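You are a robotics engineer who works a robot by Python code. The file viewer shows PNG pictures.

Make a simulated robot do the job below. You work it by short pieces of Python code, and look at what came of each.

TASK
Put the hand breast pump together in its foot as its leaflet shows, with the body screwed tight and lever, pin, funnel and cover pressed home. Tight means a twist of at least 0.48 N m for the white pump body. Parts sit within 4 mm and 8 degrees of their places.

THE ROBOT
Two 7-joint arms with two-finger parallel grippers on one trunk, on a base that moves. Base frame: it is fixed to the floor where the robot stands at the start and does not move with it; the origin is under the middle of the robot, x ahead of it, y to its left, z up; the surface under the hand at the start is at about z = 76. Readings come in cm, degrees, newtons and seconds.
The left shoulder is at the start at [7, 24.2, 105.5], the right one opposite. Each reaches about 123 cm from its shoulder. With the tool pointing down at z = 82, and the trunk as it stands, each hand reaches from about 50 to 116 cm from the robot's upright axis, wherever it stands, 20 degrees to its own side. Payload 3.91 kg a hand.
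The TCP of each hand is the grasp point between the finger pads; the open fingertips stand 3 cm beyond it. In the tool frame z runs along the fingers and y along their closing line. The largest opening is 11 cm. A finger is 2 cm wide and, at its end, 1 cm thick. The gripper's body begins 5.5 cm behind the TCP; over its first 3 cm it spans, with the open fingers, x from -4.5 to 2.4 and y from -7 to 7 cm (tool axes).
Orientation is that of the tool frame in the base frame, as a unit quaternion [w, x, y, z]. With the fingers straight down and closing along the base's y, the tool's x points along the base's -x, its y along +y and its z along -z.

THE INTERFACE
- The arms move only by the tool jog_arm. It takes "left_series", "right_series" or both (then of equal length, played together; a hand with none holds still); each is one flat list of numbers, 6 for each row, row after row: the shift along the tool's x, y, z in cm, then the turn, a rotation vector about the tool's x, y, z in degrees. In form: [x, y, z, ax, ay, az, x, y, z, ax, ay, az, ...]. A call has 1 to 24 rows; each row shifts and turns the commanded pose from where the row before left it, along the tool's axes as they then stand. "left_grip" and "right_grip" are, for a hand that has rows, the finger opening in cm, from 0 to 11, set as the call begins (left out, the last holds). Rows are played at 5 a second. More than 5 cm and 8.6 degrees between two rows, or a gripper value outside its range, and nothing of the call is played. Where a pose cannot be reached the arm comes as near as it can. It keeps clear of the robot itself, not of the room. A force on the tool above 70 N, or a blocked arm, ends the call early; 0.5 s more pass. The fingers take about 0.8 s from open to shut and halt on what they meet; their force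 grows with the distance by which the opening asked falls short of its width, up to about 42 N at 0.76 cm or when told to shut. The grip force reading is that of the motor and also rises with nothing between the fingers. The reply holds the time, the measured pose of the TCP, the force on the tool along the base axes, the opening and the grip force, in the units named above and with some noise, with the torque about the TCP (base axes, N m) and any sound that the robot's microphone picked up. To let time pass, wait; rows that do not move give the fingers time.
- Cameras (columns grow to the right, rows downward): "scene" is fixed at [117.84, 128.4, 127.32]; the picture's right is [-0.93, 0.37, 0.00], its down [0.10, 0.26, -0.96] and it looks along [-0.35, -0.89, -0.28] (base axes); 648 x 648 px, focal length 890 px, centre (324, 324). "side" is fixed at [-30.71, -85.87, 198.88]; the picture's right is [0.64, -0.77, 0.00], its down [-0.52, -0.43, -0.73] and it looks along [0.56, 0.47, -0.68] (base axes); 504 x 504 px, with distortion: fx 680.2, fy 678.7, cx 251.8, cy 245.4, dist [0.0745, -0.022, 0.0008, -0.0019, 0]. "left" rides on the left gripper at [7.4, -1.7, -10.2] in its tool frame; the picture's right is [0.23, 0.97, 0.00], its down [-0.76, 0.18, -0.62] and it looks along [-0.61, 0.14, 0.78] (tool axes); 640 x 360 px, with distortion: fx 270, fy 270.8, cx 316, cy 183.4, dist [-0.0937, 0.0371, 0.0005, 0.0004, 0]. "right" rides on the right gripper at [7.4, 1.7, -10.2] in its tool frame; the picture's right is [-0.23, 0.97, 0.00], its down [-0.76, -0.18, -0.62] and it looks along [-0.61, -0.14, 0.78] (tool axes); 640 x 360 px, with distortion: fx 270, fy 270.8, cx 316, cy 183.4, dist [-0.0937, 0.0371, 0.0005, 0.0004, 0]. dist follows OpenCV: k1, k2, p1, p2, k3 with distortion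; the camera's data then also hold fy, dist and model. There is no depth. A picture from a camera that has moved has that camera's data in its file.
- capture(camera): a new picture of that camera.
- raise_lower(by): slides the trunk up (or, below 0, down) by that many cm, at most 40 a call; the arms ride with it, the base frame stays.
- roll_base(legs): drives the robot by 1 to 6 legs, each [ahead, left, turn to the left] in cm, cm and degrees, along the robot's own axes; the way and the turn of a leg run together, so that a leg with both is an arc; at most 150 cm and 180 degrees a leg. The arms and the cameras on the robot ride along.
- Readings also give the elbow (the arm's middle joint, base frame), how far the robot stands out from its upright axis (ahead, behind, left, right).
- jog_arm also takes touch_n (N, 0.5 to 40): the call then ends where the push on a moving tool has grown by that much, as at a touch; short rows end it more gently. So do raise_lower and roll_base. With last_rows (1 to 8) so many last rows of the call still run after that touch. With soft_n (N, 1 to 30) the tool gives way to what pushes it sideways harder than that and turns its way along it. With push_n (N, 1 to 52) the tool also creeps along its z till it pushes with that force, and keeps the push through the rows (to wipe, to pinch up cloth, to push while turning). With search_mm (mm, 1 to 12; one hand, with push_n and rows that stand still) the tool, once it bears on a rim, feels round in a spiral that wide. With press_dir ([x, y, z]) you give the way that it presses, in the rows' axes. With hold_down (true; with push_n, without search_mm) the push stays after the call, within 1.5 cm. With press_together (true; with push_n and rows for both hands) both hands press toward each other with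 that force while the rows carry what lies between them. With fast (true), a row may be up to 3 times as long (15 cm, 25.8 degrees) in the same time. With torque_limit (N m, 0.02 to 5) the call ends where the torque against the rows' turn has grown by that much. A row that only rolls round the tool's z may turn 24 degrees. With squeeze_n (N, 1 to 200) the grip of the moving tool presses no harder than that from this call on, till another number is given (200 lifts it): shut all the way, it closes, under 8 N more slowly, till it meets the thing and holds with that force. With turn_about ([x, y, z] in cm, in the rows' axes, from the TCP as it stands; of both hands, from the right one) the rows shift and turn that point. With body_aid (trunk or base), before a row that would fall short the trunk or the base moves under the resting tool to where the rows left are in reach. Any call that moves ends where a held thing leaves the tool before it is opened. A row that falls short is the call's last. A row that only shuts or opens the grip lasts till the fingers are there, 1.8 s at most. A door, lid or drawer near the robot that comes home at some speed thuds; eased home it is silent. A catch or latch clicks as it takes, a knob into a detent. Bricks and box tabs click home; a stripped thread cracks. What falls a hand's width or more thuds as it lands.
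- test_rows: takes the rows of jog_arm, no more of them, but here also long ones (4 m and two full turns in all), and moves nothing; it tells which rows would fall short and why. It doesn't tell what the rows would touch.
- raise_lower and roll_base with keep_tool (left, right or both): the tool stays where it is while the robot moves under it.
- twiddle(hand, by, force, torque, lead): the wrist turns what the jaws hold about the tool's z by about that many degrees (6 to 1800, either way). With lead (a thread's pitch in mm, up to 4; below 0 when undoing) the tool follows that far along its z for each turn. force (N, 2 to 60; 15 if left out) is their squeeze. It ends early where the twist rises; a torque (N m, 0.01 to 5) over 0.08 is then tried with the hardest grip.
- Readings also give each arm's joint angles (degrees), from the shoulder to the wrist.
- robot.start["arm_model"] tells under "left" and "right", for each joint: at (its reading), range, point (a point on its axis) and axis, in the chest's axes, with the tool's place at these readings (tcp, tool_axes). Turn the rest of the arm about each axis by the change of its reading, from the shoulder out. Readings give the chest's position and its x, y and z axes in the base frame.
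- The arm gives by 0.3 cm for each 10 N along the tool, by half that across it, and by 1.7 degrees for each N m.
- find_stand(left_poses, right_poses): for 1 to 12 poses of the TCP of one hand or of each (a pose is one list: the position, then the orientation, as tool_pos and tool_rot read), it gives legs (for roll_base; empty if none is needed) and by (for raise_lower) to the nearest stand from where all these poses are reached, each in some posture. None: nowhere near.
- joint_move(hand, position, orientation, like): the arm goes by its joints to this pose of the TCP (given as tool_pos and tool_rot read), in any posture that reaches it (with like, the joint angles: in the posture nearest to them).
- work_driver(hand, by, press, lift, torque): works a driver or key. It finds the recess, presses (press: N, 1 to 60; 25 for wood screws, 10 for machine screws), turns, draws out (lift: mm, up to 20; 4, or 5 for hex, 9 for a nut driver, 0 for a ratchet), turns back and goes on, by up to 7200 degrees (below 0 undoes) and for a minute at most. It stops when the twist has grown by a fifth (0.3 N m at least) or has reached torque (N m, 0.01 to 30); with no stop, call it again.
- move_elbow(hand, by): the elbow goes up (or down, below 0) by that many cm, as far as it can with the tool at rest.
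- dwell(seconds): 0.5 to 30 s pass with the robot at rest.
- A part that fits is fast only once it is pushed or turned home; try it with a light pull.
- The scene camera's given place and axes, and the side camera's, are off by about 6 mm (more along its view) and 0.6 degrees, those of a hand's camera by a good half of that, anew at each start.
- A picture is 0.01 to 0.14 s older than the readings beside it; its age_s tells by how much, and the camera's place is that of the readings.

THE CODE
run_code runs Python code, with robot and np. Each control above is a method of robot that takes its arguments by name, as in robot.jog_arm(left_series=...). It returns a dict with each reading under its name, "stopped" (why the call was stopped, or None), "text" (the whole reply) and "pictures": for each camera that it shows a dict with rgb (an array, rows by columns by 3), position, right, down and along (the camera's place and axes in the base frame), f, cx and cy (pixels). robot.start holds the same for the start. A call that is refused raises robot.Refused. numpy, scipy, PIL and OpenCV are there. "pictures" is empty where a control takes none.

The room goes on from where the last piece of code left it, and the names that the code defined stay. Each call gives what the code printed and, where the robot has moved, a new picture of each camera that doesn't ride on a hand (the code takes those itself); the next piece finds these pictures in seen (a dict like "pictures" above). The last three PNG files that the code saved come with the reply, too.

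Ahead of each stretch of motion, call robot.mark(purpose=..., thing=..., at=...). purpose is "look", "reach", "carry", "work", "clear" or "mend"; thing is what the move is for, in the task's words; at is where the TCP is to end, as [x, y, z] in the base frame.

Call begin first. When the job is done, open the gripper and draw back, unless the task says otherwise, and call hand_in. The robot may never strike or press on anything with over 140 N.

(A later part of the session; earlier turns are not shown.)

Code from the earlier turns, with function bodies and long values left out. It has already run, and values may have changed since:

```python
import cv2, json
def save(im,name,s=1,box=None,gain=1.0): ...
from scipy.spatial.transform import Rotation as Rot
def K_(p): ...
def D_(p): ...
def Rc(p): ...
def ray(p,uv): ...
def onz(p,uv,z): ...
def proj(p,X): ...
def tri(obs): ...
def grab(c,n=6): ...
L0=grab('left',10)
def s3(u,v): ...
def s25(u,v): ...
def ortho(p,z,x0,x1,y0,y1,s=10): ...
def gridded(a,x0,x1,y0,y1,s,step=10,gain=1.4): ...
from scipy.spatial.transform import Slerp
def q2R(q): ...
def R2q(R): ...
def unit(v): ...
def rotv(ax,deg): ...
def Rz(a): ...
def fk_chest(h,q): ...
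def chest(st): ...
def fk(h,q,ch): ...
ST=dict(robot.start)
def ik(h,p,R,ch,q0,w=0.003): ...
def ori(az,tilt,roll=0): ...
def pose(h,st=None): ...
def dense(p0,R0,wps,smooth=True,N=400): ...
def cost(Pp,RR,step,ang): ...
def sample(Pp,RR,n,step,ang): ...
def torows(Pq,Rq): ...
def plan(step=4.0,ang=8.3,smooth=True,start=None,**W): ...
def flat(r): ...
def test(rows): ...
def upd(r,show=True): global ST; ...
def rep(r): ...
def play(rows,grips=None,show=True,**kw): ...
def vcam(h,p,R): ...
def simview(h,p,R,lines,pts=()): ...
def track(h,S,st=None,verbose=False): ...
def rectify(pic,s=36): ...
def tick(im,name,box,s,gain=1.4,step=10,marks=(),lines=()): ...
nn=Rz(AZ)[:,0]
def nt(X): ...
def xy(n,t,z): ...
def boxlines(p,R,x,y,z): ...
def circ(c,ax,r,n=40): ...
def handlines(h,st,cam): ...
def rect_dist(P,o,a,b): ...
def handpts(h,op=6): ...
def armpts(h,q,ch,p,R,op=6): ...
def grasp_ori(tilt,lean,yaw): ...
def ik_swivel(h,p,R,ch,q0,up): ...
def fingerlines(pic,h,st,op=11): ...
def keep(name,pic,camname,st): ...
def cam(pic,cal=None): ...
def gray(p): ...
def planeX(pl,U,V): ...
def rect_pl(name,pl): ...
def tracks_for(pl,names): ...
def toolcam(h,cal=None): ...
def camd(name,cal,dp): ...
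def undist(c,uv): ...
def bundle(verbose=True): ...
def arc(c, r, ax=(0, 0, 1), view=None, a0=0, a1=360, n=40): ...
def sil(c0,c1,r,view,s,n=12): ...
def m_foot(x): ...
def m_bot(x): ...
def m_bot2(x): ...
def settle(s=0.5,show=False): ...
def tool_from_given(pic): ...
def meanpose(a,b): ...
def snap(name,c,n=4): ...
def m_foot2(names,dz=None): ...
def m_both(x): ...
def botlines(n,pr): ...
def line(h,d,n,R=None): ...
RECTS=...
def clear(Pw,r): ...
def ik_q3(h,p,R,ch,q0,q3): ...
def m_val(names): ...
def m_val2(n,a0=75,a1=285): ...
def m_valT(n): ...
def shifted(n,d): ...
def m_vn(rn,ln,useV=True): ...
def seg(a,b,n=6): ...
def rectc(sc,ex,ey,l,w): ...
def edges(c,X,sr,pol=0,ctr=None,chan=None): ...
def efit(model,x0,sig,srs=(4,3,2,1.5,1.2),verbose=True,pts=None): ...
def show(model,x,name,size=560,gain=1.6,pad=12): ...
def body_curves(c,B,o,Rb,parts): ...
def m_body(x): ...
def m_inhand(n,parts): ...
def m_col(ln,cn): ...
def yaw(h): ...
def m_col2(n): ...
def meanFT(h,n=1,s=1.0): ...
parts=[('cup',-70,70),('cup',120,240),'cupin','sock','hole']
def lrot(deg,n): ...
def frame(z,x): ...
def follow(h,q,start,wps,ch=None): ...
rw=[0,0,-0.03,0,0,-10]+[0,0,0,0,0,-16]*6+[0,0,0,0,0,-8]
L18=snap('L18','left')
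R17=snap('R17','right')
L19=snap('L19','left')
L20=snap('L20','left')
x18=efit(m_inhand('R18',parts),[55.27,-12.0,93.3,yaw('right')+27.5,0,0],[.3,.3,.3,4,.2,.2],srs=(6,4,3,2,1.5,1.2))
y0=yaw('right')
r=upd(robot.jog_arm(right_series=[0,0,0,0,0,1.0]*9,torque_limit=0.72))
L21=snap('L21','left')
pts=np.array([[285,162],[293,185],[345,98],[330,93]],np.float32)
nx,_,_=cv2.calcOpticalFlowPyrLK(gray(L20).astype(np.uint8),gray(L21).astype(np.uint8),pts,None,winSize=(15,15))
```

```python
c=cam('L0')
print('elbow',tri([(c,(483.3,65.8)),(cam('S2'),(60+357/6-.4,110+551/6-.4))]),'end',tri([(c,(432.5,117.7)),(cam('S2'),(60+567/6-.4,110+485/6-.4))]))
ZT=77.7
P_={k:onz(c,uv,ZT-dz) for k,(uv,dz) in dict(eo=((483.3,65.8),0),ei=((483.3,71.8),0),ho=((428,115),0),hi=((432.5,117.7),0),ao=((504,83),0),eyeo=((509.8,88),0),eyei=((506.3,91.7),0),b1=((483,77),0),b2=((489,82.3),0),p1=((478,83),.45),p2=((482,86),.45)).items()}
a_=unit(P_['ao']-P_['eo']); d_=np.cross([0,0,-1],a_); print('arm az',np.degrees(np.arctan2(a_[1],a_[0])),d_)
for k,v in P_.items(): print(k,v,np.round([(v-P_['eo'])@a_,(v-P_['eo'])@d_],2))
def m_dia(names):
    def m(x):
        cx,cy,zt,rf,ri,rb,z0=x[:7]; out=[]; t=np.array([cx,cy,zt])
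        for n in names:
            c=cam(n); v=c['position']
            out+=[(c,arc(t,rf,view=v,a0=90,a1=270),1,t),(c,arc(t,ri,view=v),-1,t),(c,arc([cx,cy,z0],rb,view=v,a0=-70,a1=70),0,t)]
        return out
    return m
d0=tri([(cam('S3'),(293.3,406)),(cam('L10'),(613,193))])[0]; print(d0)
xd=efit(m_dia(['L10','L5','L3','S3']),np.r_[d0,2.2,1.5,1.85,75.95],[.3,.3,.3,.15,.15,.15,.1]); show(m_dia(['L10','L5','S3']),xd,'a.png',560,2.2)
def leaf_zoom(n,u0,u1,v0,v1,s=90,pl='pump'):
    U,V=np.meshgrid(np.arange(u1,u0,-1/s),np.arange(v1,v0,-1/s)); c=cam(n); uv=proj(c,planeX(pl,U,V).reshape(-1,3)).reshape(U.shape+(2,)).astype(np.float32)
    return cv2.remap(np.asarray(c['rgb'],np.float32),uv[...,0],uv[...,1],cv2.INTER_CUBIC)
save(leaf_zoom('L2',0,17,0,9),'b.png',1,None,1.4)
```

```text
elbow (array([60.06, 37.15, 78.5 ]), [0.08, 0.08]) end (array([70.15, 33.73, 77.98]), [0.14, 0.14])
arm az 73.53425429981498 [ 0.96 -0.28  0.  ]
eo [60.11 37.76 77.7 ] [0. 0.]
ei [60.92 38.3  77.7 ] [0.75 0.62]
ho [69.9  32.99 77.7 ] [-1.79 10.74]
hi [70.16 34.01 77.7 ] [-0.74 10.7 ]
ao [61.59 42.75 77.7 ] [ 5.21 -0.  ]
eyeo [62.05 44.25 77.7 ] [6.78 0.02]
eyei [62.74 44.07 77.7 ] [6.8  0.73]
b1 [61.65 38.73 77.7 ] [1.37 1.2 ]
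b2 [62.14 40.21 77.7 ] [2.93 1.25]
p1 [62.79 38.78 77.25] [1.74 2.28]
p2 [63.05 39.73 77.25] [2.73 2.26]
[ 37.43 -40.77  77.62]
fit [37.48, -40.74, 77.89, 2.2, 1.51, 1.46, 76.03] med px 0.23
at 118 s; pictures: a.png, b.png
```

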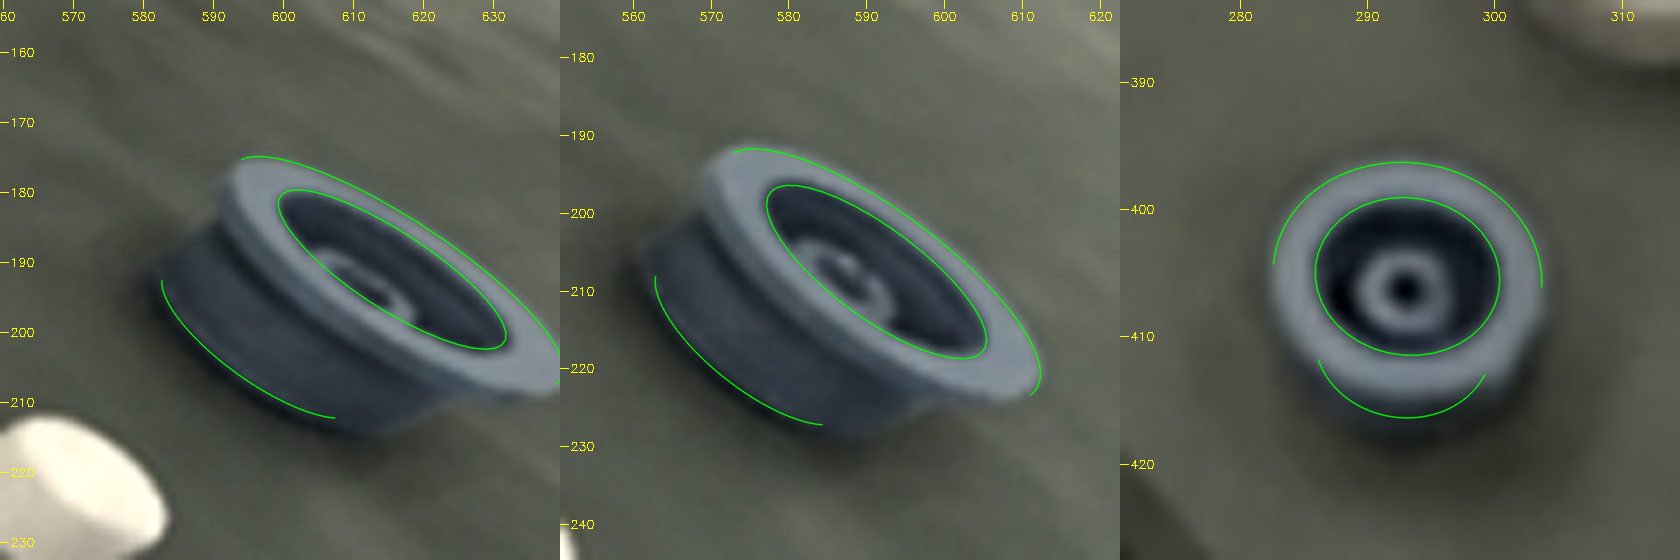

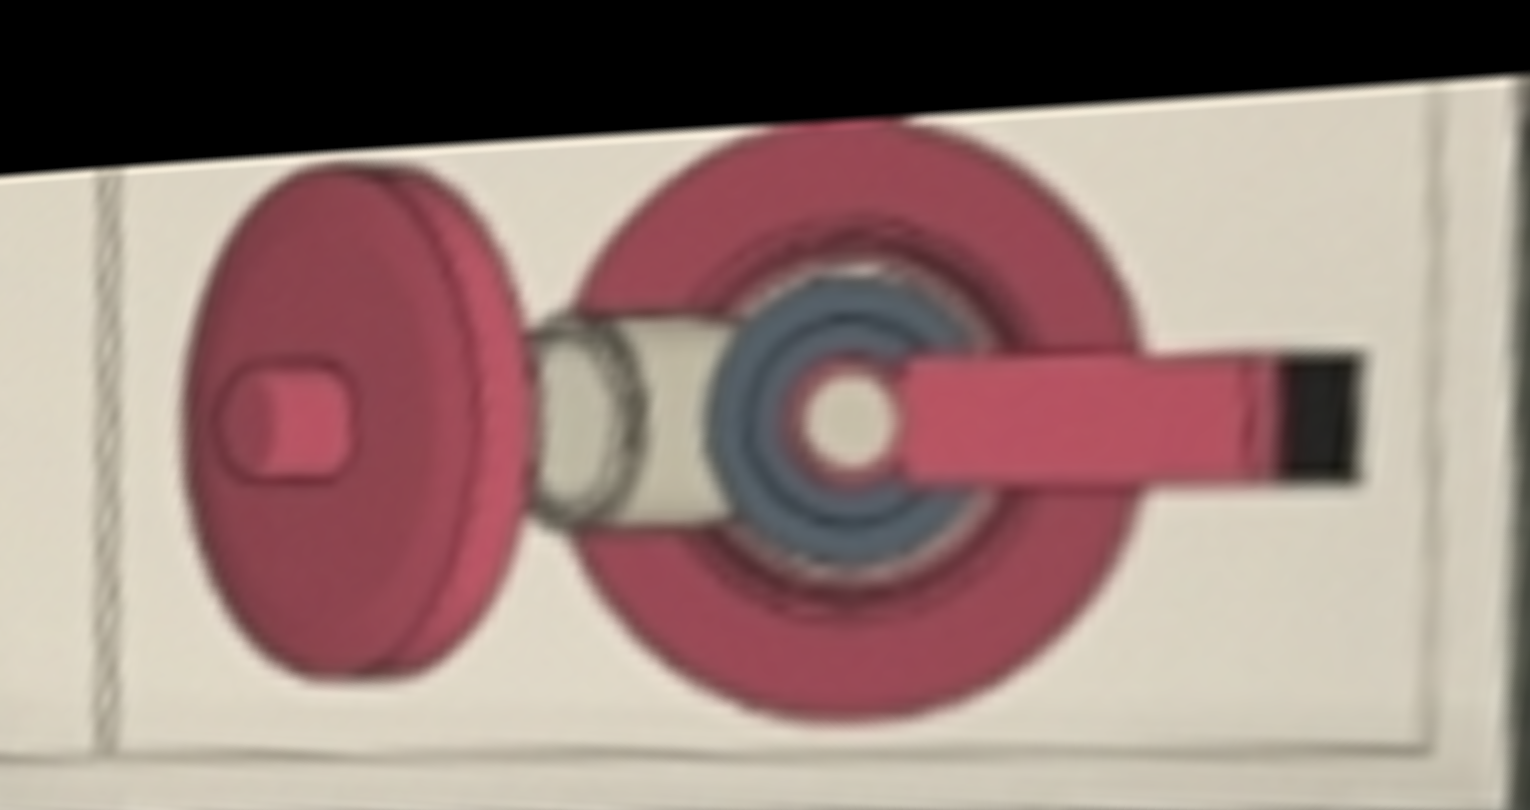

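```python
R19=snap('R19','right'); x19=efit(m_inhand('R19',parts),[55.2,-12.25,93.4,yaw('right')+27.9,0,0],[.3,.3,.3,4,.2,.2],srs=(6,4,3,2,1.5,1.2))
pl,Rl=pose('left'); pr_,Rr=pose('right'); hb=unit(Rl[:,2]*[1,1,0])
RLV=ori(-26,25,0); gL=np.array([64.96,35.73,77.0]); hovL=gL-(2.6+5.5)*RLV[:,2]
RD=ori(200,0); hovD=np.array([37.48,-40.74,85])
rows1,S1_=plan(step=2.5,left=[(pl-6.5*hb+[0,0,1.5],Rl)],right=[(pr_+[0,0,4],Rr)])
st=dict(left=(S1_['left'][0][-1],Rl),right=(S1_['right'][0][-1],Rr))
for sg in (90,-90):
    rows2,S2_=plan(step=3.5,start=st,left=[([48,6,90],ori(-38,66,180*np.sign(sg)-0.2*sg*2)),([55,25,92],ori(-30,42,sg*.8)),(hovL,RLV)],right=[([48,-24,96],ori(182,0)),(hovD,RD)])
    rows={h:np.r_[rows1[h],rows2[h]] for h in rows1}; print(sg,test(rows)); print(follow('left',np.array(ST['left_joint angles']),pose('left'),list(zip(S2_['left'][0][1::3],S2_['left'][1][1::3]))+[(hovL,RLV)]))
```

```text
fit [55.16, -12.28, 93.44, 200.1, -0.03, 0.12] med px 0.26
90 27 rows: every row is in reach
(array([  -0.73,   -1.02,   19.73,  112.42, -163.06,   93.46,  137.88]), np.float64(0.0008818319384685303), array([ 9.76, 24.41, 86.67]))
-90 25 rows: every row is in reach
(array([  11.84,   60.18,  -41.07,  112.43, -134.96,   55.23, -163.07]), np.float64(0.0005211932986643229), array([ 15.55,  69.81, 113.02]))
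at 118 s; pictures: scene, side
```

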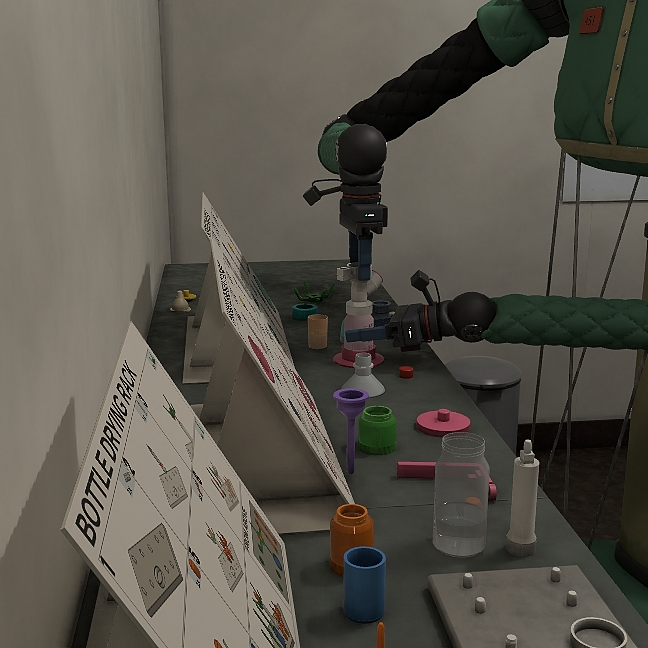

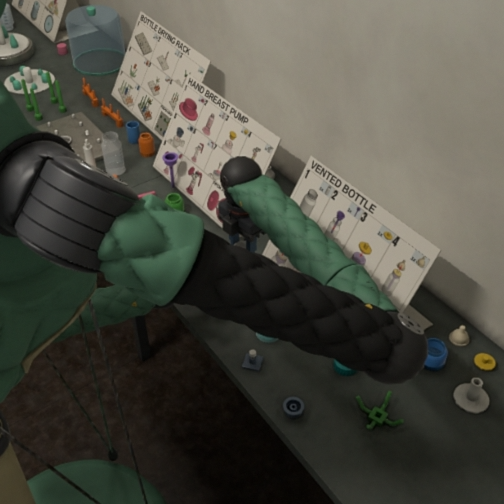

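```python
OBS=dict(funnel=(60.4,2.0,3.7,82.3),cover=(56.2,20.5,4,78.7),red=(51.2,-1,1.4,77.7),green=(68.7,23,3.2,82.3),purple=(76,33.5,2.4,88),ocap=(66.5,45.7,1.4,79.2),clearb=(70.5,51.5,3.3,89.5),post=(65.5,54,2,90.5),tan=(59.3,-22.3,2.2,82.5),teal=(50.8,-22.5,3.2,81.7),pin=(41.8,-26,2.9,80.2),ring=(54.5,-42.5,3.1,78.5),tree=(48,-54.5,6.5,80.5),pump=(55.2,-12.25,5.0,93.8))
def obsclear(h,S,op,skip=(),extra=None):
    out={}; A,r=handpts(h,op)
    if extra is not None: A=np.r_[A,extra]; r=np.r_[r,np.zeros(len(extra))]
    for i,(p,R) in enumerate(zip(*S[h])):
        Pw=p+A@R.T; d={k:np.hypot(np.maximum(np.hypot(Pw[:,0]-x,Pw[:,1]-y)-rr,0),np.maximum(Pw[:,2]-z,0))-r for k,(x,y,rr,z) in OBS.items() if k not in skip}
        d['counter']=np.where(Pw@nn>41,Pw[:,2]-76-r,9)
        for k in ('pump','vent'): d['leaf_'+k]=rect_dist(Pw,*RECTS[k])-r
        for k,v in d.items():
            if v.min()<out.get(k,(3,))[0]: out[k]=(round(float(v.min()),1),i)
    return out
sg=-90
rows2,S2_=plan(step=3.5,start=st,left=[([48,6,91],ori(-38,66,-144)),([55,25,93],ori(-30,42,-72)),(hovL,RLV)],right=[([48,-24,96],ori(182,0)),(hovD,RD)])
print(obsclear('left',S2_,7),obsclear('right',S2_,6.5)); tx=test({h:np.r_[rows1[h],rows2[h]] for h in rows1}); print(tx)
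```

```text
{'pump': (0.7, 0)} {'pump': (0.2, 5)}
25 rows: every row is in reach
at 118 s; pictures: scene, side
```

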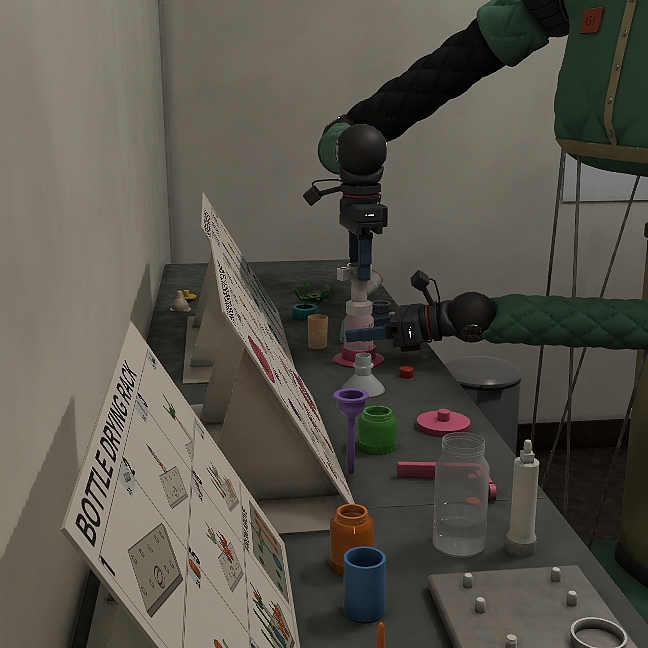

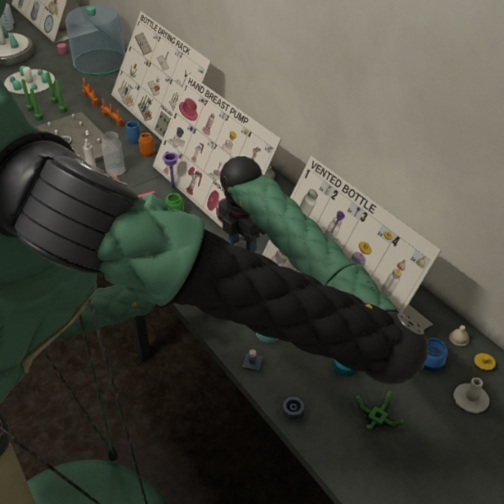

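```python
robot.mark(purpose='clear',thing='bottle and white pump body',at=[float(v) for v in st['left'][0]])
r=upd(robot.jog_arm(left_series=[0]*6,right_series=[0]*6,left_grip=7,right_grip=6.5),False)
play(rows1,show=False)
rows2,S2_=plan(step=3.5,left=[([48,6,91],ori(-38,66,-144)),([55,25,93],ori(-30,42,-72)),(hovL,RLV)],right=[([48,-24,98],ori(182,0)),(hovD,RD)])
tx=test(rows2); print(tx,obsclear('left',S2_,7),obsclear('right',S2_,6.5))
if 'every row' in tx:
    robot.mark(purpose='reach',thing='blue diaphragm (right hand) and lever (left hand)',at=[float(v) for v in hovD])
    play(rows2,grips=dict(left=4.5)); settle(); print(hovL,hovD,ST['left_elbow'],ST['right_elbow'])
    L22=snap('L22','left');R20=snap('R20','right');C16=snap('C16','scene');S10=snap('S10','side')
    save(L22,'l.png',3,(60,0,580,240),1.3); tick(R20,'r.png',(220,20,420,200),5,2)
    save(np.hstack([tick(S10,None,(205,225,285,325),8,1.4),tick(C16,None,(320,250,400,375),6.4,1.7)]),'a.png')
```

```text
22 rows: every row is in reach {'pump': (0.7, 0)} {'pump': (1.4, 5)}
t 124.5 stopped: None
  left [61.5, 37.39, 83.94] [0.211, 0.218, 0.952, -0.05] F [0.2, -0.6, 0.0] T [0.0, -0.01, -0.03] open 4.48 0.0 q [17.0, 63.8, -49.3, 113.4, -135.4, 51.2, -158.2]
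  right [37.78, -40.85, 85.14] [0.002, 0.984, 0.177, -0.001] F [-0.1, 0.2, -0.2] T [0.0, 0.0, -0.01] open 6.49 0.2 q [28.4, 80.0, -77.9, 130.8, -133.3, 62.4, 40.5]
   left joints allow a turn about the tool's z of: [20.0, -360.0] | right joints allow a turn about the tool's z of: [130.0, -210.0]
[61.88 37.23 84.34] [ 37.48 -40.74  85.  ] [17.15, 71.42, 116.44] [13.69, -77.0, 130.13]
at 125 s; pictures: scene, side, l.png, r.png, a.png
```

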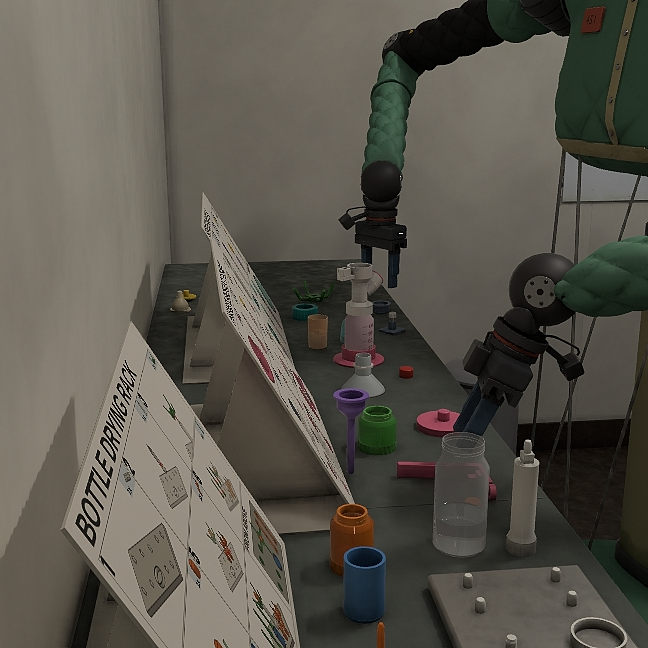

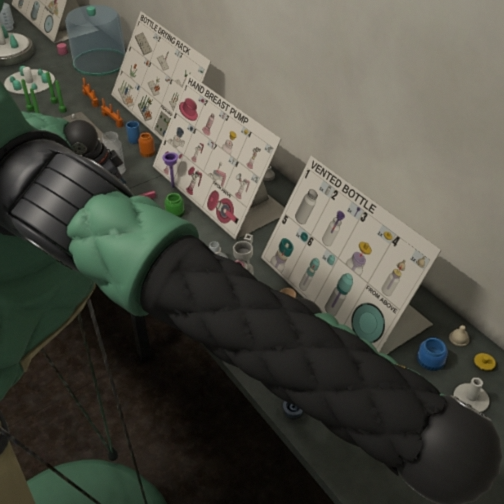

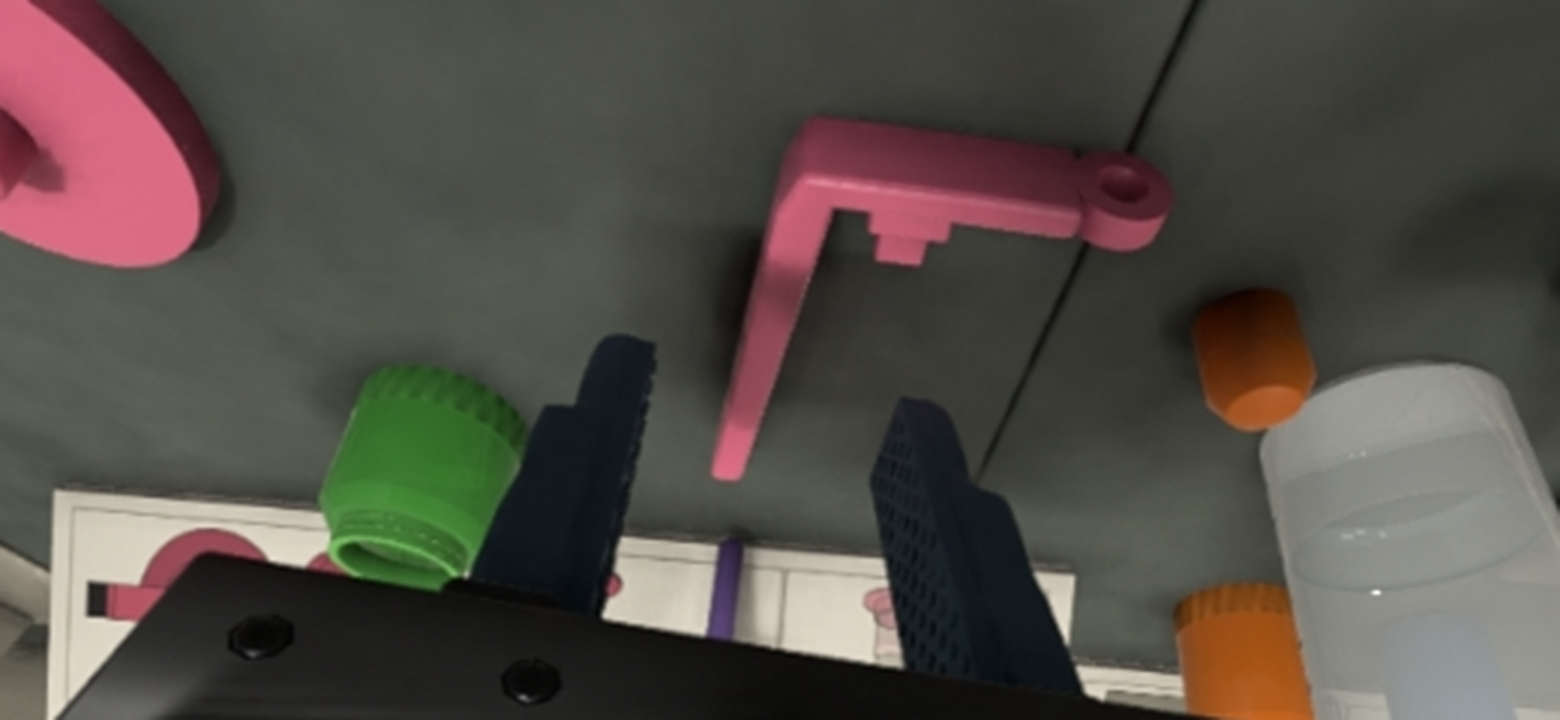

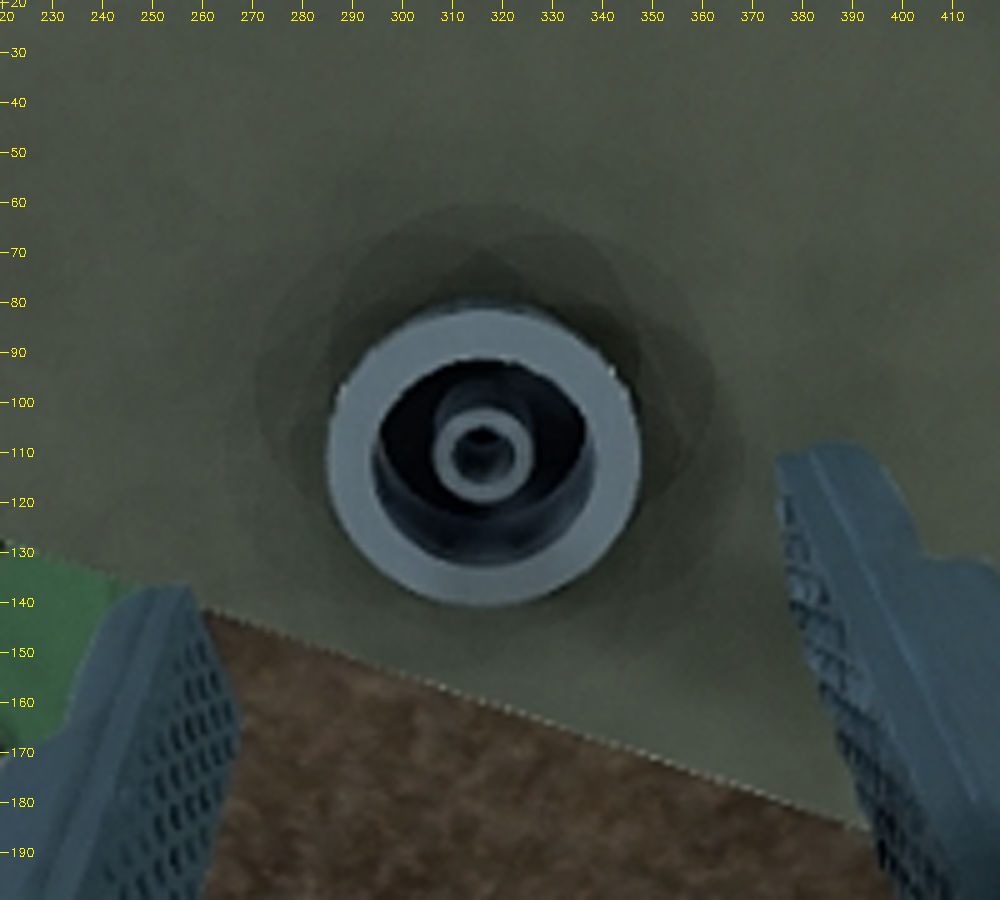

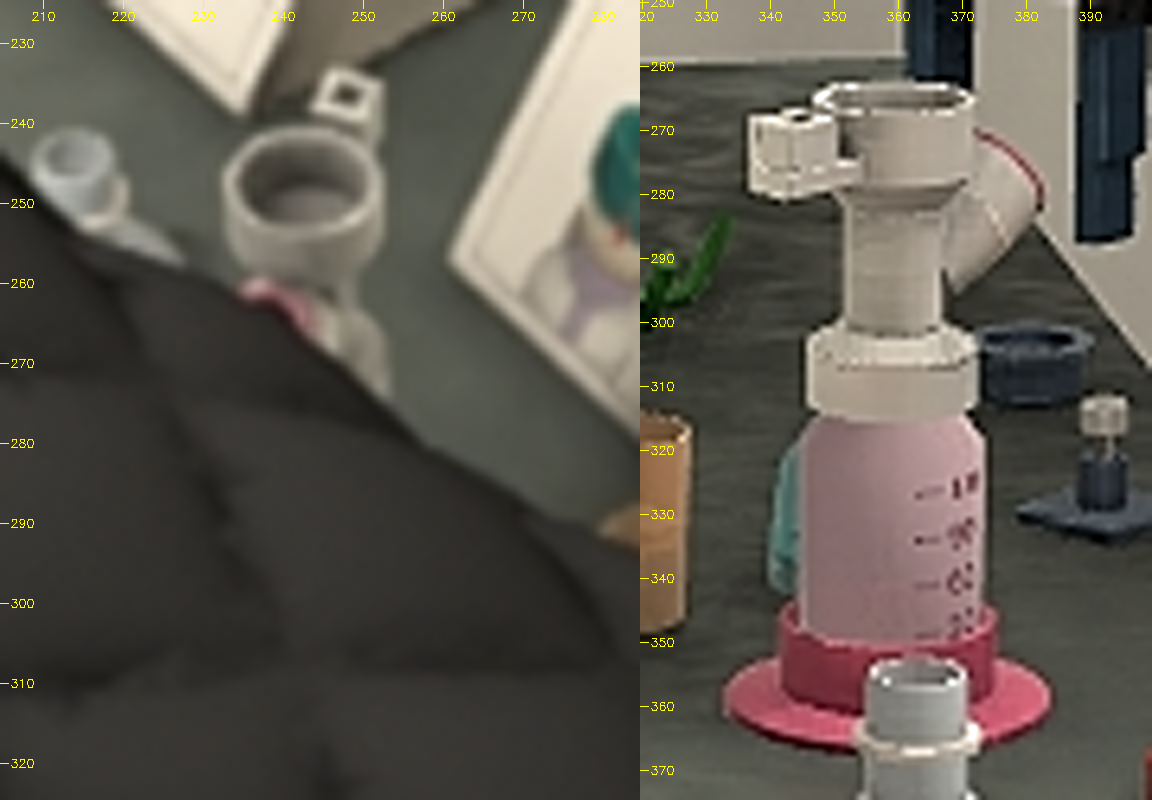

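```python
def m_dia(names,shift=False):
    def m(x):
        cx,cy,zt,rf,ri=x[:5]; out=[]; t=np.array([cx,cy,zt])
        for n in names:
            c=shifted(n,x[5:8]) if (shift and n[0]!='R') else cam(n); v=c['position']
            out+=[(c,arc(t,rf,view=v,a0=60,a1=300) if n[0]=='R' else arc(t,rf,view=v,a0=90,a1=270),1,t),(c,arc(t,ri,view=v),-1,t)]
        return out
    return m
xd=efit(m_dia(['R20','L10','L5','S3'],True),list(xd[:5])+[0,0,0],[.4,.4,.3,.1,.1,.15,.15,.15],srs=(8,5,3,2,1.5,1.2)); show(m_dia(['R20','L10'],True),xd,'a.png',560,2.2)
p,R=R20['tool']; print('dia in tool',R.T@(xd[:3]-p))
LD=dict(L=6.05,th=.72,w=1.0,bx=3.9,bl=.78,bw=.75,bz=1.22,pl=.48,pw=.4,pz=2.25,inc=9.5,ht=1.0,hl=10.8,re=.95,rh=.4,x0=.9)
PINK=(0.8,-0.55,-0.25)
def lever_edges(D):
    s,c_=np.sin(np.radians(D['inc'])),np.cos(np.radians(D['inc'])); w=D['w']; E={}
    ho=lambda t,y:np.array([-D['L']-s*t,y,-c_*t]); hi=lambda t,y:ho(t,y)+D['ht']*np.array([c_,0,-s])
    for sg,nm in ((-1,'n'),(1,'f')):
        y=sg*w
        E['top_'+nm]=(seg([-D['L']+.4,y,0],[-D['x0']-.3,y,0],12),[-3,0,-.3])
        E['bot1_'+nm]=(seg([-D['bx']+D['bl']+.2,y,-D['th']],[-D['x0']-.2,y,-D['th']],8),[-2,0,-.2])
        E['ho_'+nm]=(seg(ho(.8,y),ho(D['hl']-.5,y),24),(ho(5,y)+hi(5,y))/2)
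        E['hoS_'+nm]=(seg(ho(.6,y),ho(3.5,y),12),(ho(2,y)+hi(2,y))/2)
        E['hi_'+nm]=(seg(hi(1.2,y),hi(D['hl']-.5,y),24),(ho(5,y)+hi(5,y))/2)
        E['hiS_'+nm]=(seg(hi(1.2,y),hi(3.5,y),10),(ho(2,y)+hi(2,y))/2)
        E['hend_'+nm]=(seg(.8*ho(D['hl'],y)+.2*hi(D['hl'],y),.2*ho(D['hl'],y)+.8*hi(D['hl'],y),5),ho(5,y))
        yp=sg*D['pw']; pc=[-D['bx'],yp,-(D['bz']+D['pz'])/2]; yb=sg*D['bw']; bc=[-D['bx'],yb,-D['th']]
        E['ptip_'+nm]=(seg([-D['bx']-.7*D['pl'],yp,-D['pz']],[-D['bx']+.7*D['pl'],yp,-D['pz']]),pc)
        for k,e in (('o',-1),('i',1)):
            E['p'+k+'_'+nm]=(seg([-D['bx']+e*D['pl'],yp,-D['pz']+.1],[-D['bx']+e*D['pl'],yp,-D['pz']+.55]),pc)
            E['b'+k+'_'+nm]=(seg([-D['bx']+e*D['bl'],yb,-D['bz']+.06],[-D['bx']+e*D['bl'],yb,-D['bz']+.3],4),[-D['bx'],yb,-D['bz']+.2])
        E['bbot_'+nm]=(seg([-D['bx']+D['pl']+.1,yb,-D['bz']],[-D['bx']+D['bl']-.05,yb,-D['bz']],3),bc)
    E['elb']=(seg([-D['L'],-.8*w,0],[-D['L'],.8*w,0]),[-3,0,0])
    return E
def lever_curves(c,D,o,Rl,names):
    E=lever_edges(D); out=[]
    for k in names:
        if k=='hole': out.append((c,arc(o,D['rh'],Rl[:,2],n=20),-1,o))
        elif isinstance(k,tuple):   # ('eye',z,a0,a1): angle 0 = +x of the lever
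            out.append((c,arc(o+k[1]*Rl[:,2],D['re'],Rl[:,2],o+50*Rl[:,0],k[2],k[3],16),1,o+k[1]*Rl[:,2],PINK))
        else: out.append((c,o+E[k][0]@Rl.T,1,o+Rl@np.array(E[k][1],float),PINK))
    return out
def Rlying(az): return np.array([Rz(az)[:,0],[0,0,-1],Rz(az+90)[:,0]]).T
LK=['L','th','w','bx','bl','bz','pl','pz','inc','ht','hl','re','rh','pw']
N22=['top_f','top_n','bot1_n','ho_n','hi_n','hend_n','ptip_n','po_n','pi_n','bo_n','bi_n','bbot_n','hole',('eye',0,5,110),('eye',-.72,-110,-20)]
def m_lev(x):
    D=dict(LD); D.update(zip(LK,x[4:])); o=x[:3]; Rl=Rlying(x[3])
    return lever_curves(cam('L22'),D,o,Rl,[k for k in N22 if k!='top_n'])+lever_curves(shifted('L0',x[-3:]),D,o,Rl,['top_n','ho_n','ho_f','hi_n','hend_n','ptip_n','pi_n','bi_n',])+lever_curves(shifted('S2',x[-6:-3]),D,o,Rl,['ho_f','hi_n','top_f'])
c=cam('L22'); o0=onz(c,(60+1122/3,184/3),77); e0=onz(c,(60+806/3,179/3),78); print(o0,e0,onz(c,(60+728/3,480/3),78))
xl=efit(m_lev,np.r_[o0,73.5,[LD[k] for k in LK],np.zeros(6)],[.3,.3,.15,2,.15,.08,.05,.15,.08,.1,.06,.15,1,.08,.3,.08,.06,.02]+[.15]*6,srs=(6,4,3,2,1.5,1.2)); show(m_lev,xl,'b.png',640,1.3); print(dict(zip(LK,np.round(xl[4:],2).tolist())))
```

```text
fit [37.42, -40.85, 78.04, 2.19, 1.54, -0.06, -0.09, 0.14] med px 0.17
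dia in tool [-0.27 -0.16  7.1 ]
[61.8  43.55 77.  ] [60.11 37.84 78.  ] [69.9  33.56 78.  ]
fit [61.79, 43.55, 76.98, 73.39, 6.33, 0.68, 0.88, 3.9, 0.79, 1.27, 0.5, 2.3, 8.28, 0.98, 10.78, 0.98, 0.49, 0.38, -0.17, 0.03, -0.1, -0.02, -0.02, 0.02] med px 0.13
{'L': 6.33, 'th': 0.68, 'w': 0.88, 'bx': 3.9, 'bl': 0.79, 'bz': 1.27, 'pl': 0.5, 'pz': 2.3, 'inc': 8.28, 'ht': 0.98, 'hl': 10.78, 're': 0.98, 'rh': 0.49, 'pw': 0.38}
at 125 s; pictures: a.png, b.png
```

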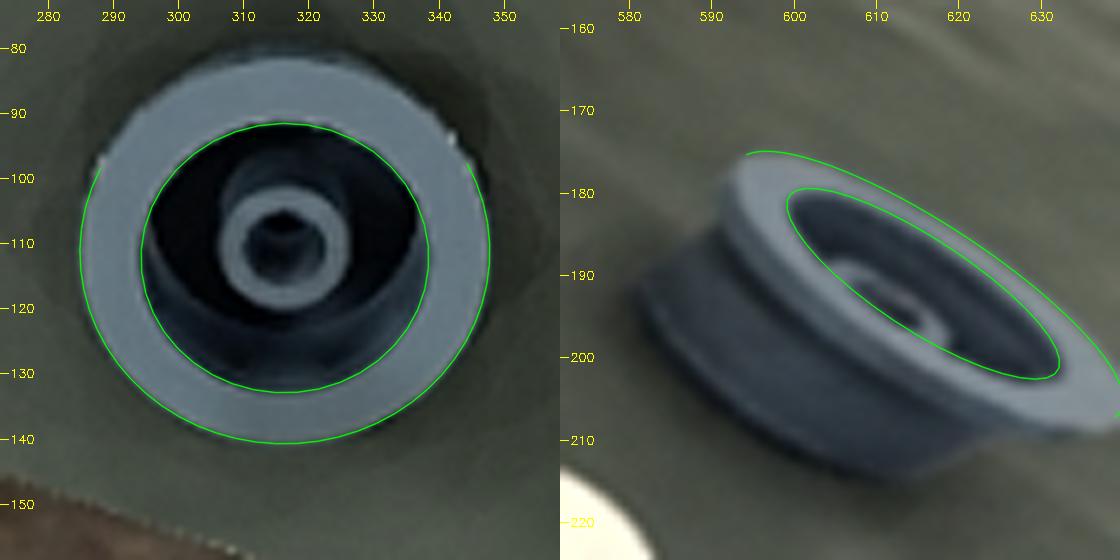

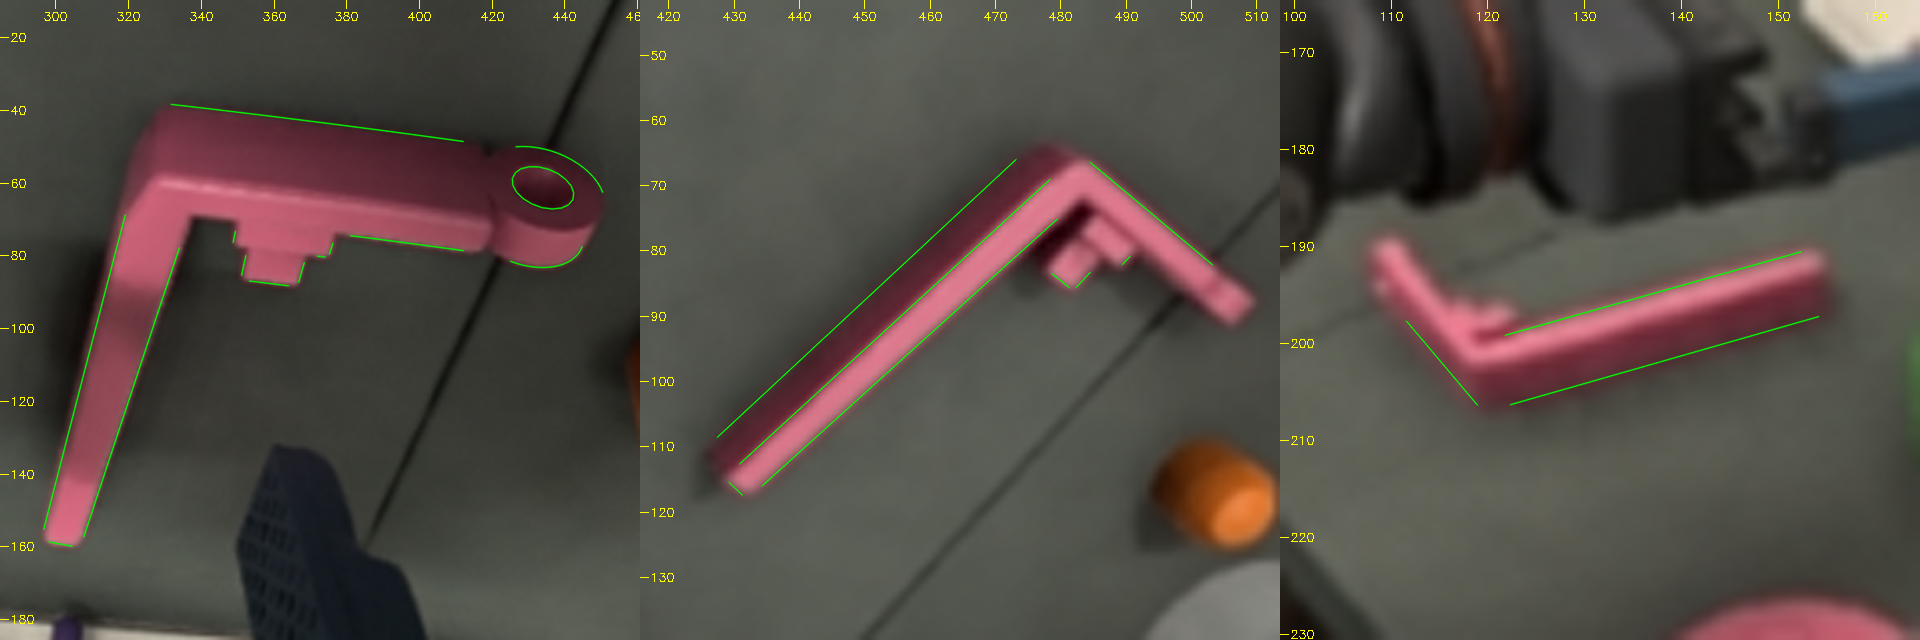

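```python
LD.update(zip(LK,xl[4:4+len(LK)])); GL=np.array([-6.6,0,-5.2])
gL=xl[:3]+Rlying(xl[3])@GL; RLV=ori(xl[3]-90-LD['inc'],25,0)
pl,Rl=pose('left'); pr_,Rr=pose('right')
tl=gL-2.5*RLV[:,2]+(pl-L22['tool'][0]); tr=xd[:3]-RD@np.array([0,0,2.35])+(pr_-R20['tool'][0]); print(tl,tr)
rows,S=plan(step=1.6,left=[(tl-2*RLV[:,2],RLV),(tl,RLV)],right=[(tr+[0,0,1.5],RD),(tr,RD)]); print(test(rows),obsclear('left',S,4.5),obsclear('right',S,6.5))
robot.mark(purpose='reach',thing='blue diaphragm (right hand) and lever (left hand)',at=[float(v) for v in tr])
play(rows,grips=dict(left=3.2),touch_n=6); settle()
L23=snap('L23','left');R21=snap('R21','right')
xd2=efit(m_dia(['R21']),xd[:5],[.3,.3,.3,.01,.01],srs=(6,4,3,2,1.5,1.2)); p,R=R21['tool']; print('dia in tool',R.T@(xd2[:3]-p))
def m_levp(n,names,R0):
    def m(x): return lever_curves(cam(n),LD,x[:3],Rot.from_rotvec(np.radians(x[3:6])).as_matrix()@R0,names)
    return m
N23=['top_f','bot1_n','hoS_n','hiS_n','ptip_n','po_n','pi_n','bo_n','bi_n','bbot_n','hole',('eye',0,5,110),('eye',-.72,-110,-20)]
m=m_levp('L23',N23+['ho_n','hi_n'],Rlying(xl[3])); x=efit(m,np.r_[xl[:3],0,0,0],[.3,.3,.3,.3,.3,1],srs=(8,5,3,2,1.5,1.2)); show(m,x,'a.png',900,1.4,pad=20)
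p,R=L23['tool']; print('grasp pt in tool',R.T@(x[:3]+Rz(x[5])@Rlying(xl[3])@GL-p))
show(m_dia(['R21']),xd2,'b.png',600,2,pad=35)
```

```text
[63.96 36.16 79.29] [ 37.47 -40.84  80.4 ]
4 rows: every row is in reach {'counter': (0.2, 4)} {'counter': (1.4, 4)}
t 127.6 stopped: None
  left [64.14, 36.18, 79.23] [0.214, 0.21, 0.953, -0.045] F [-0.2, -0.5, 0.2] T [0.02, 0.01, 0.0] open 3.19 0.0 q [17.9, 58.4, -50.7, 107.0, -138.3, 50.2, -158.9]
  right [37.49, -40.8, 80.42] [0.002, 0.985, 0.173, 0.0] F [-0.2, -0.9, 0.4] T [0.0, 0.01, -0.02] open 6.49 0.1 q [25.8, 77.0, -78.8, 126.6, -136.9, 59.8, 41.7]
   left joints allow a turn about the tool's z of: [20.0, -360.0] | right joints allow a turn about the tool's z of: [130.0, -220.0]
fit [37.38, -40.8, 78.08, 2.19, 1.54] med px 0.1
dia in tool [-0.04  0.02  2.32]
fit [61.82, 43.57, 76.93, 0.07, 0.31, -0.11] med px 0.17
grasp pt in tool [ 0.19 -0.03  2.41]
at 128 s; pictures: scene, side, a.png, b.png
```

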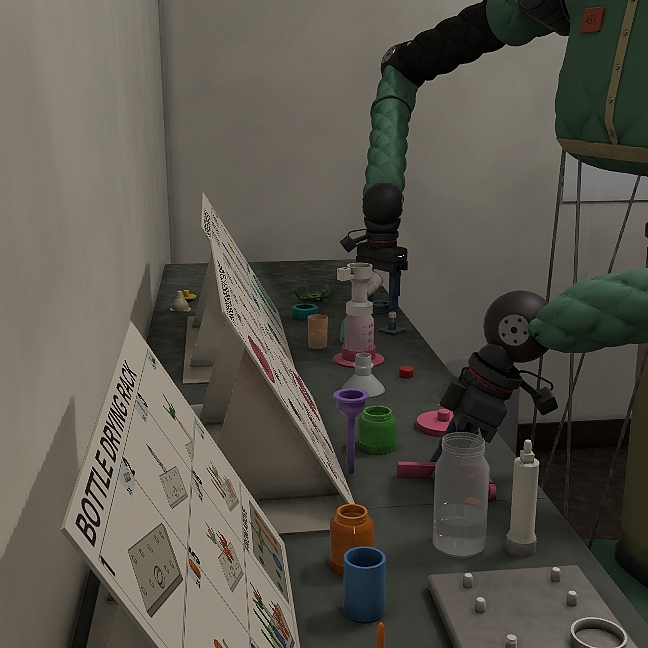

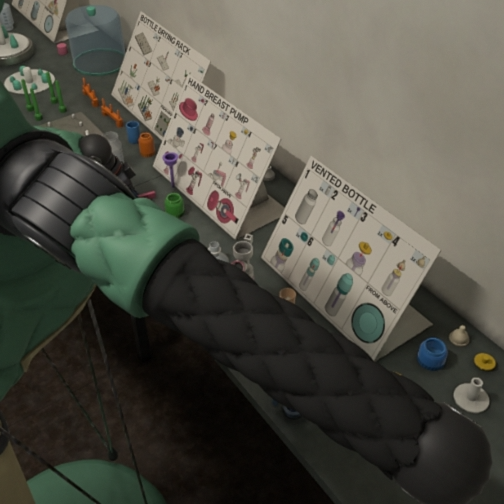

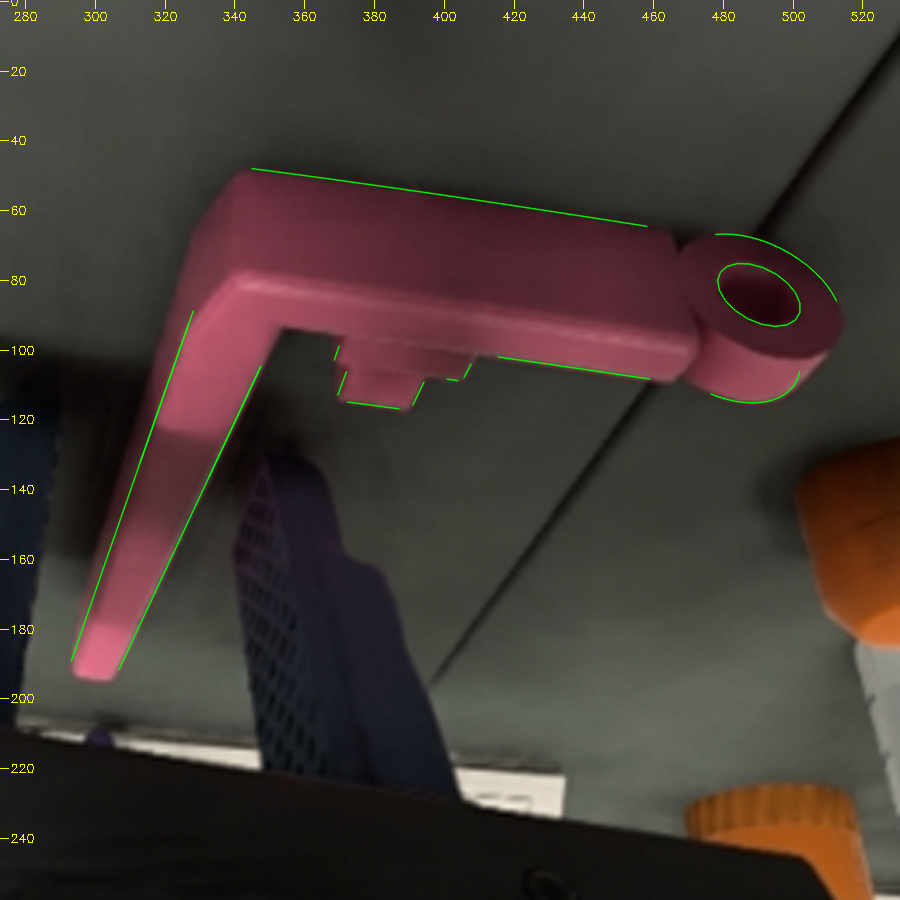

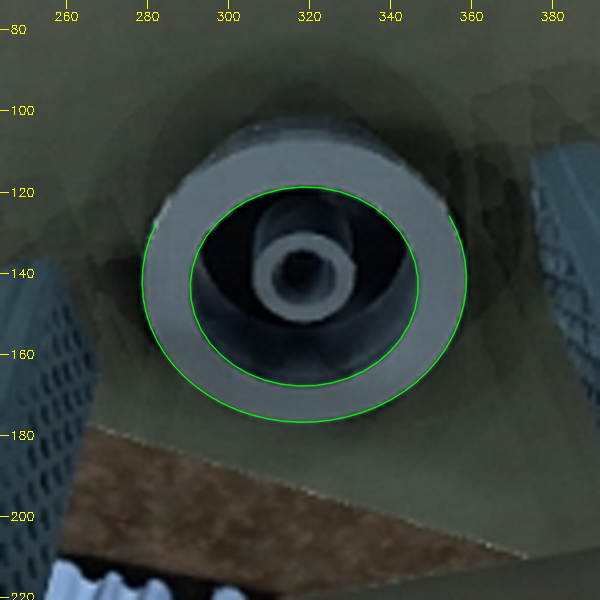

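```python
r=upd(robot.jog_arm(right_series=[0]*6,right_grip=0,squeeze_n=14),False)
r=upd(robot.jog_arm(left_series=[0]*6,left_grip=0,squeeze_n=200))
L24=snap('L24','left');R22=snap('R22','right')
def m_dia2(n):
    def m(x):
        c=cam(n); v=c['position']; a=unit([x[3],x[4],1]); t=x[:3]
        return [(c,arc(t,2.19,a,v,120,240),1,t),(c,arc(t,1.54,a,v),-1,t)]
    return m
xd3=efit(m_dia2('R22'),np.r_[xd2[:3],0,0],[.3,.3,.3,.01,.01]); p,R=R22['tool']; DT=R.T@(xd3[:3]-p); DA=R.T@unit([xd3[3],xd3[4],1]); print(DT,DA)
m=m_levp('L24',N23,Rlying(xl[3])); xq=efit(m,x,[.3,.3,.3,1,1,2],srs=(8,5,3,2,1.5,1.2)); show(m,xq,'a.png',900,1.4,pad=20)
p,R=L24['tool']; LO=R.T@(xq[:3]-p); LR=R.T@Rot.from_rotvec(np.radians(xq[3:])).as_matrix()@Rlying(xl[3]); print(LO,LR)
O=x19[:3].copy(); PHI=x19[3]; Rb=Rz(PHI)
def lever_tool(o,Rl): R=Rl@LR.T; return o-R@LO,R
pS,RS_=lever_tool(O+Rb@[-3.5,-4,0.15+2.3+1.0],Rb)
pl,Rl=pose('left'); pr_,Rr=pose('right'); hovC=O+[0,0,3.1]-RD@DT
Rm=Slerp([0,1],Rot.from_matrix([Rl,RS_]))(0.55).as_matrix()
rows,S=plan(step=3.2,left=[(pl+[-1,-1,7],Rl),([60,16,94],Rm),(pS,RS_)],right=[(pr_+[.5,1,7],Rr),([50,-21,99.5],RD),(hovC,RD)])
levpts=LO+np.array([[1,0,0],[1,0,-.7],[-6.3,1,0],[-6.3,-1,0],[-7.9,1,-10.7],[-7.9,-1,-10.7],[-6.9,0,-10.8],[-3.9,0,-2.3]])@LR.T
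print(pS,test(rows),obsclear('left',S,1,extra=levpts),obsclear('right',S,4.4,extra=DT+np.array([[1.9,0,2],[-1.9,0,2],[0,1.9,2],[0,-1.9,2]])))
print(track('left',S)[-1])
```

```text
t 130.9 stopped: None
  left [64.12, 36.19, 79.21] [0.213, 0.21, 0.953, -0.046] F [-0.8, 0.0, 0.8] T [-0.04, -0.04, -0.01] open 0.87 41.5 q [18.0, 58.4, -50.7, 107.0, -138.2, 50.3, -158.9]
  right [37.51, -40.84, 80.38] [0.001, 0.985, 0.173, 0.0] F [0.1, 0.4, -0.8] T [0.02, 0.01, 0.04] open 4.2 12.1 q [25.8, 76.9, -78.8, 126.5, -136.7, 59.7, 41.5]
   left joints allow a turn about the tool's z of: [20.0, -360.0]
fit [37.43, -40.79, 78.01, -0.0, -0.01] med px 0.18
[-0.04 -0.01  2.31] [-0.    0.01 -1.  ]
fit [61.82, 43.56, 76.96, 0.55, -0.01, 0.1] med px 0.16
[ 5.66  5.76 -0.22] [[ 0.13  0.43  0.89]
 [ 0.99  0.01 -0.14]
 [-0.07  0.9  -0.42]]
[62.34 -2.98 92.57] 20 rows: every row is in reach {'ocap': (2.6, 0), 'counter': (-0.1, 0), 'green': (2.5, 5), 'pump': (2.4, 20)} {'counter': (0.1, 0), 'pump': (0.7, 20)}
(array([   5.05,   18.76,  -29.63,  112.56, -124.61,   51.23,  -47.24]), np.float64(0.00027603379262589815), array([14.76, 39.98, 89.52]))
at 131 s; pictures: scene, side, a.png
```

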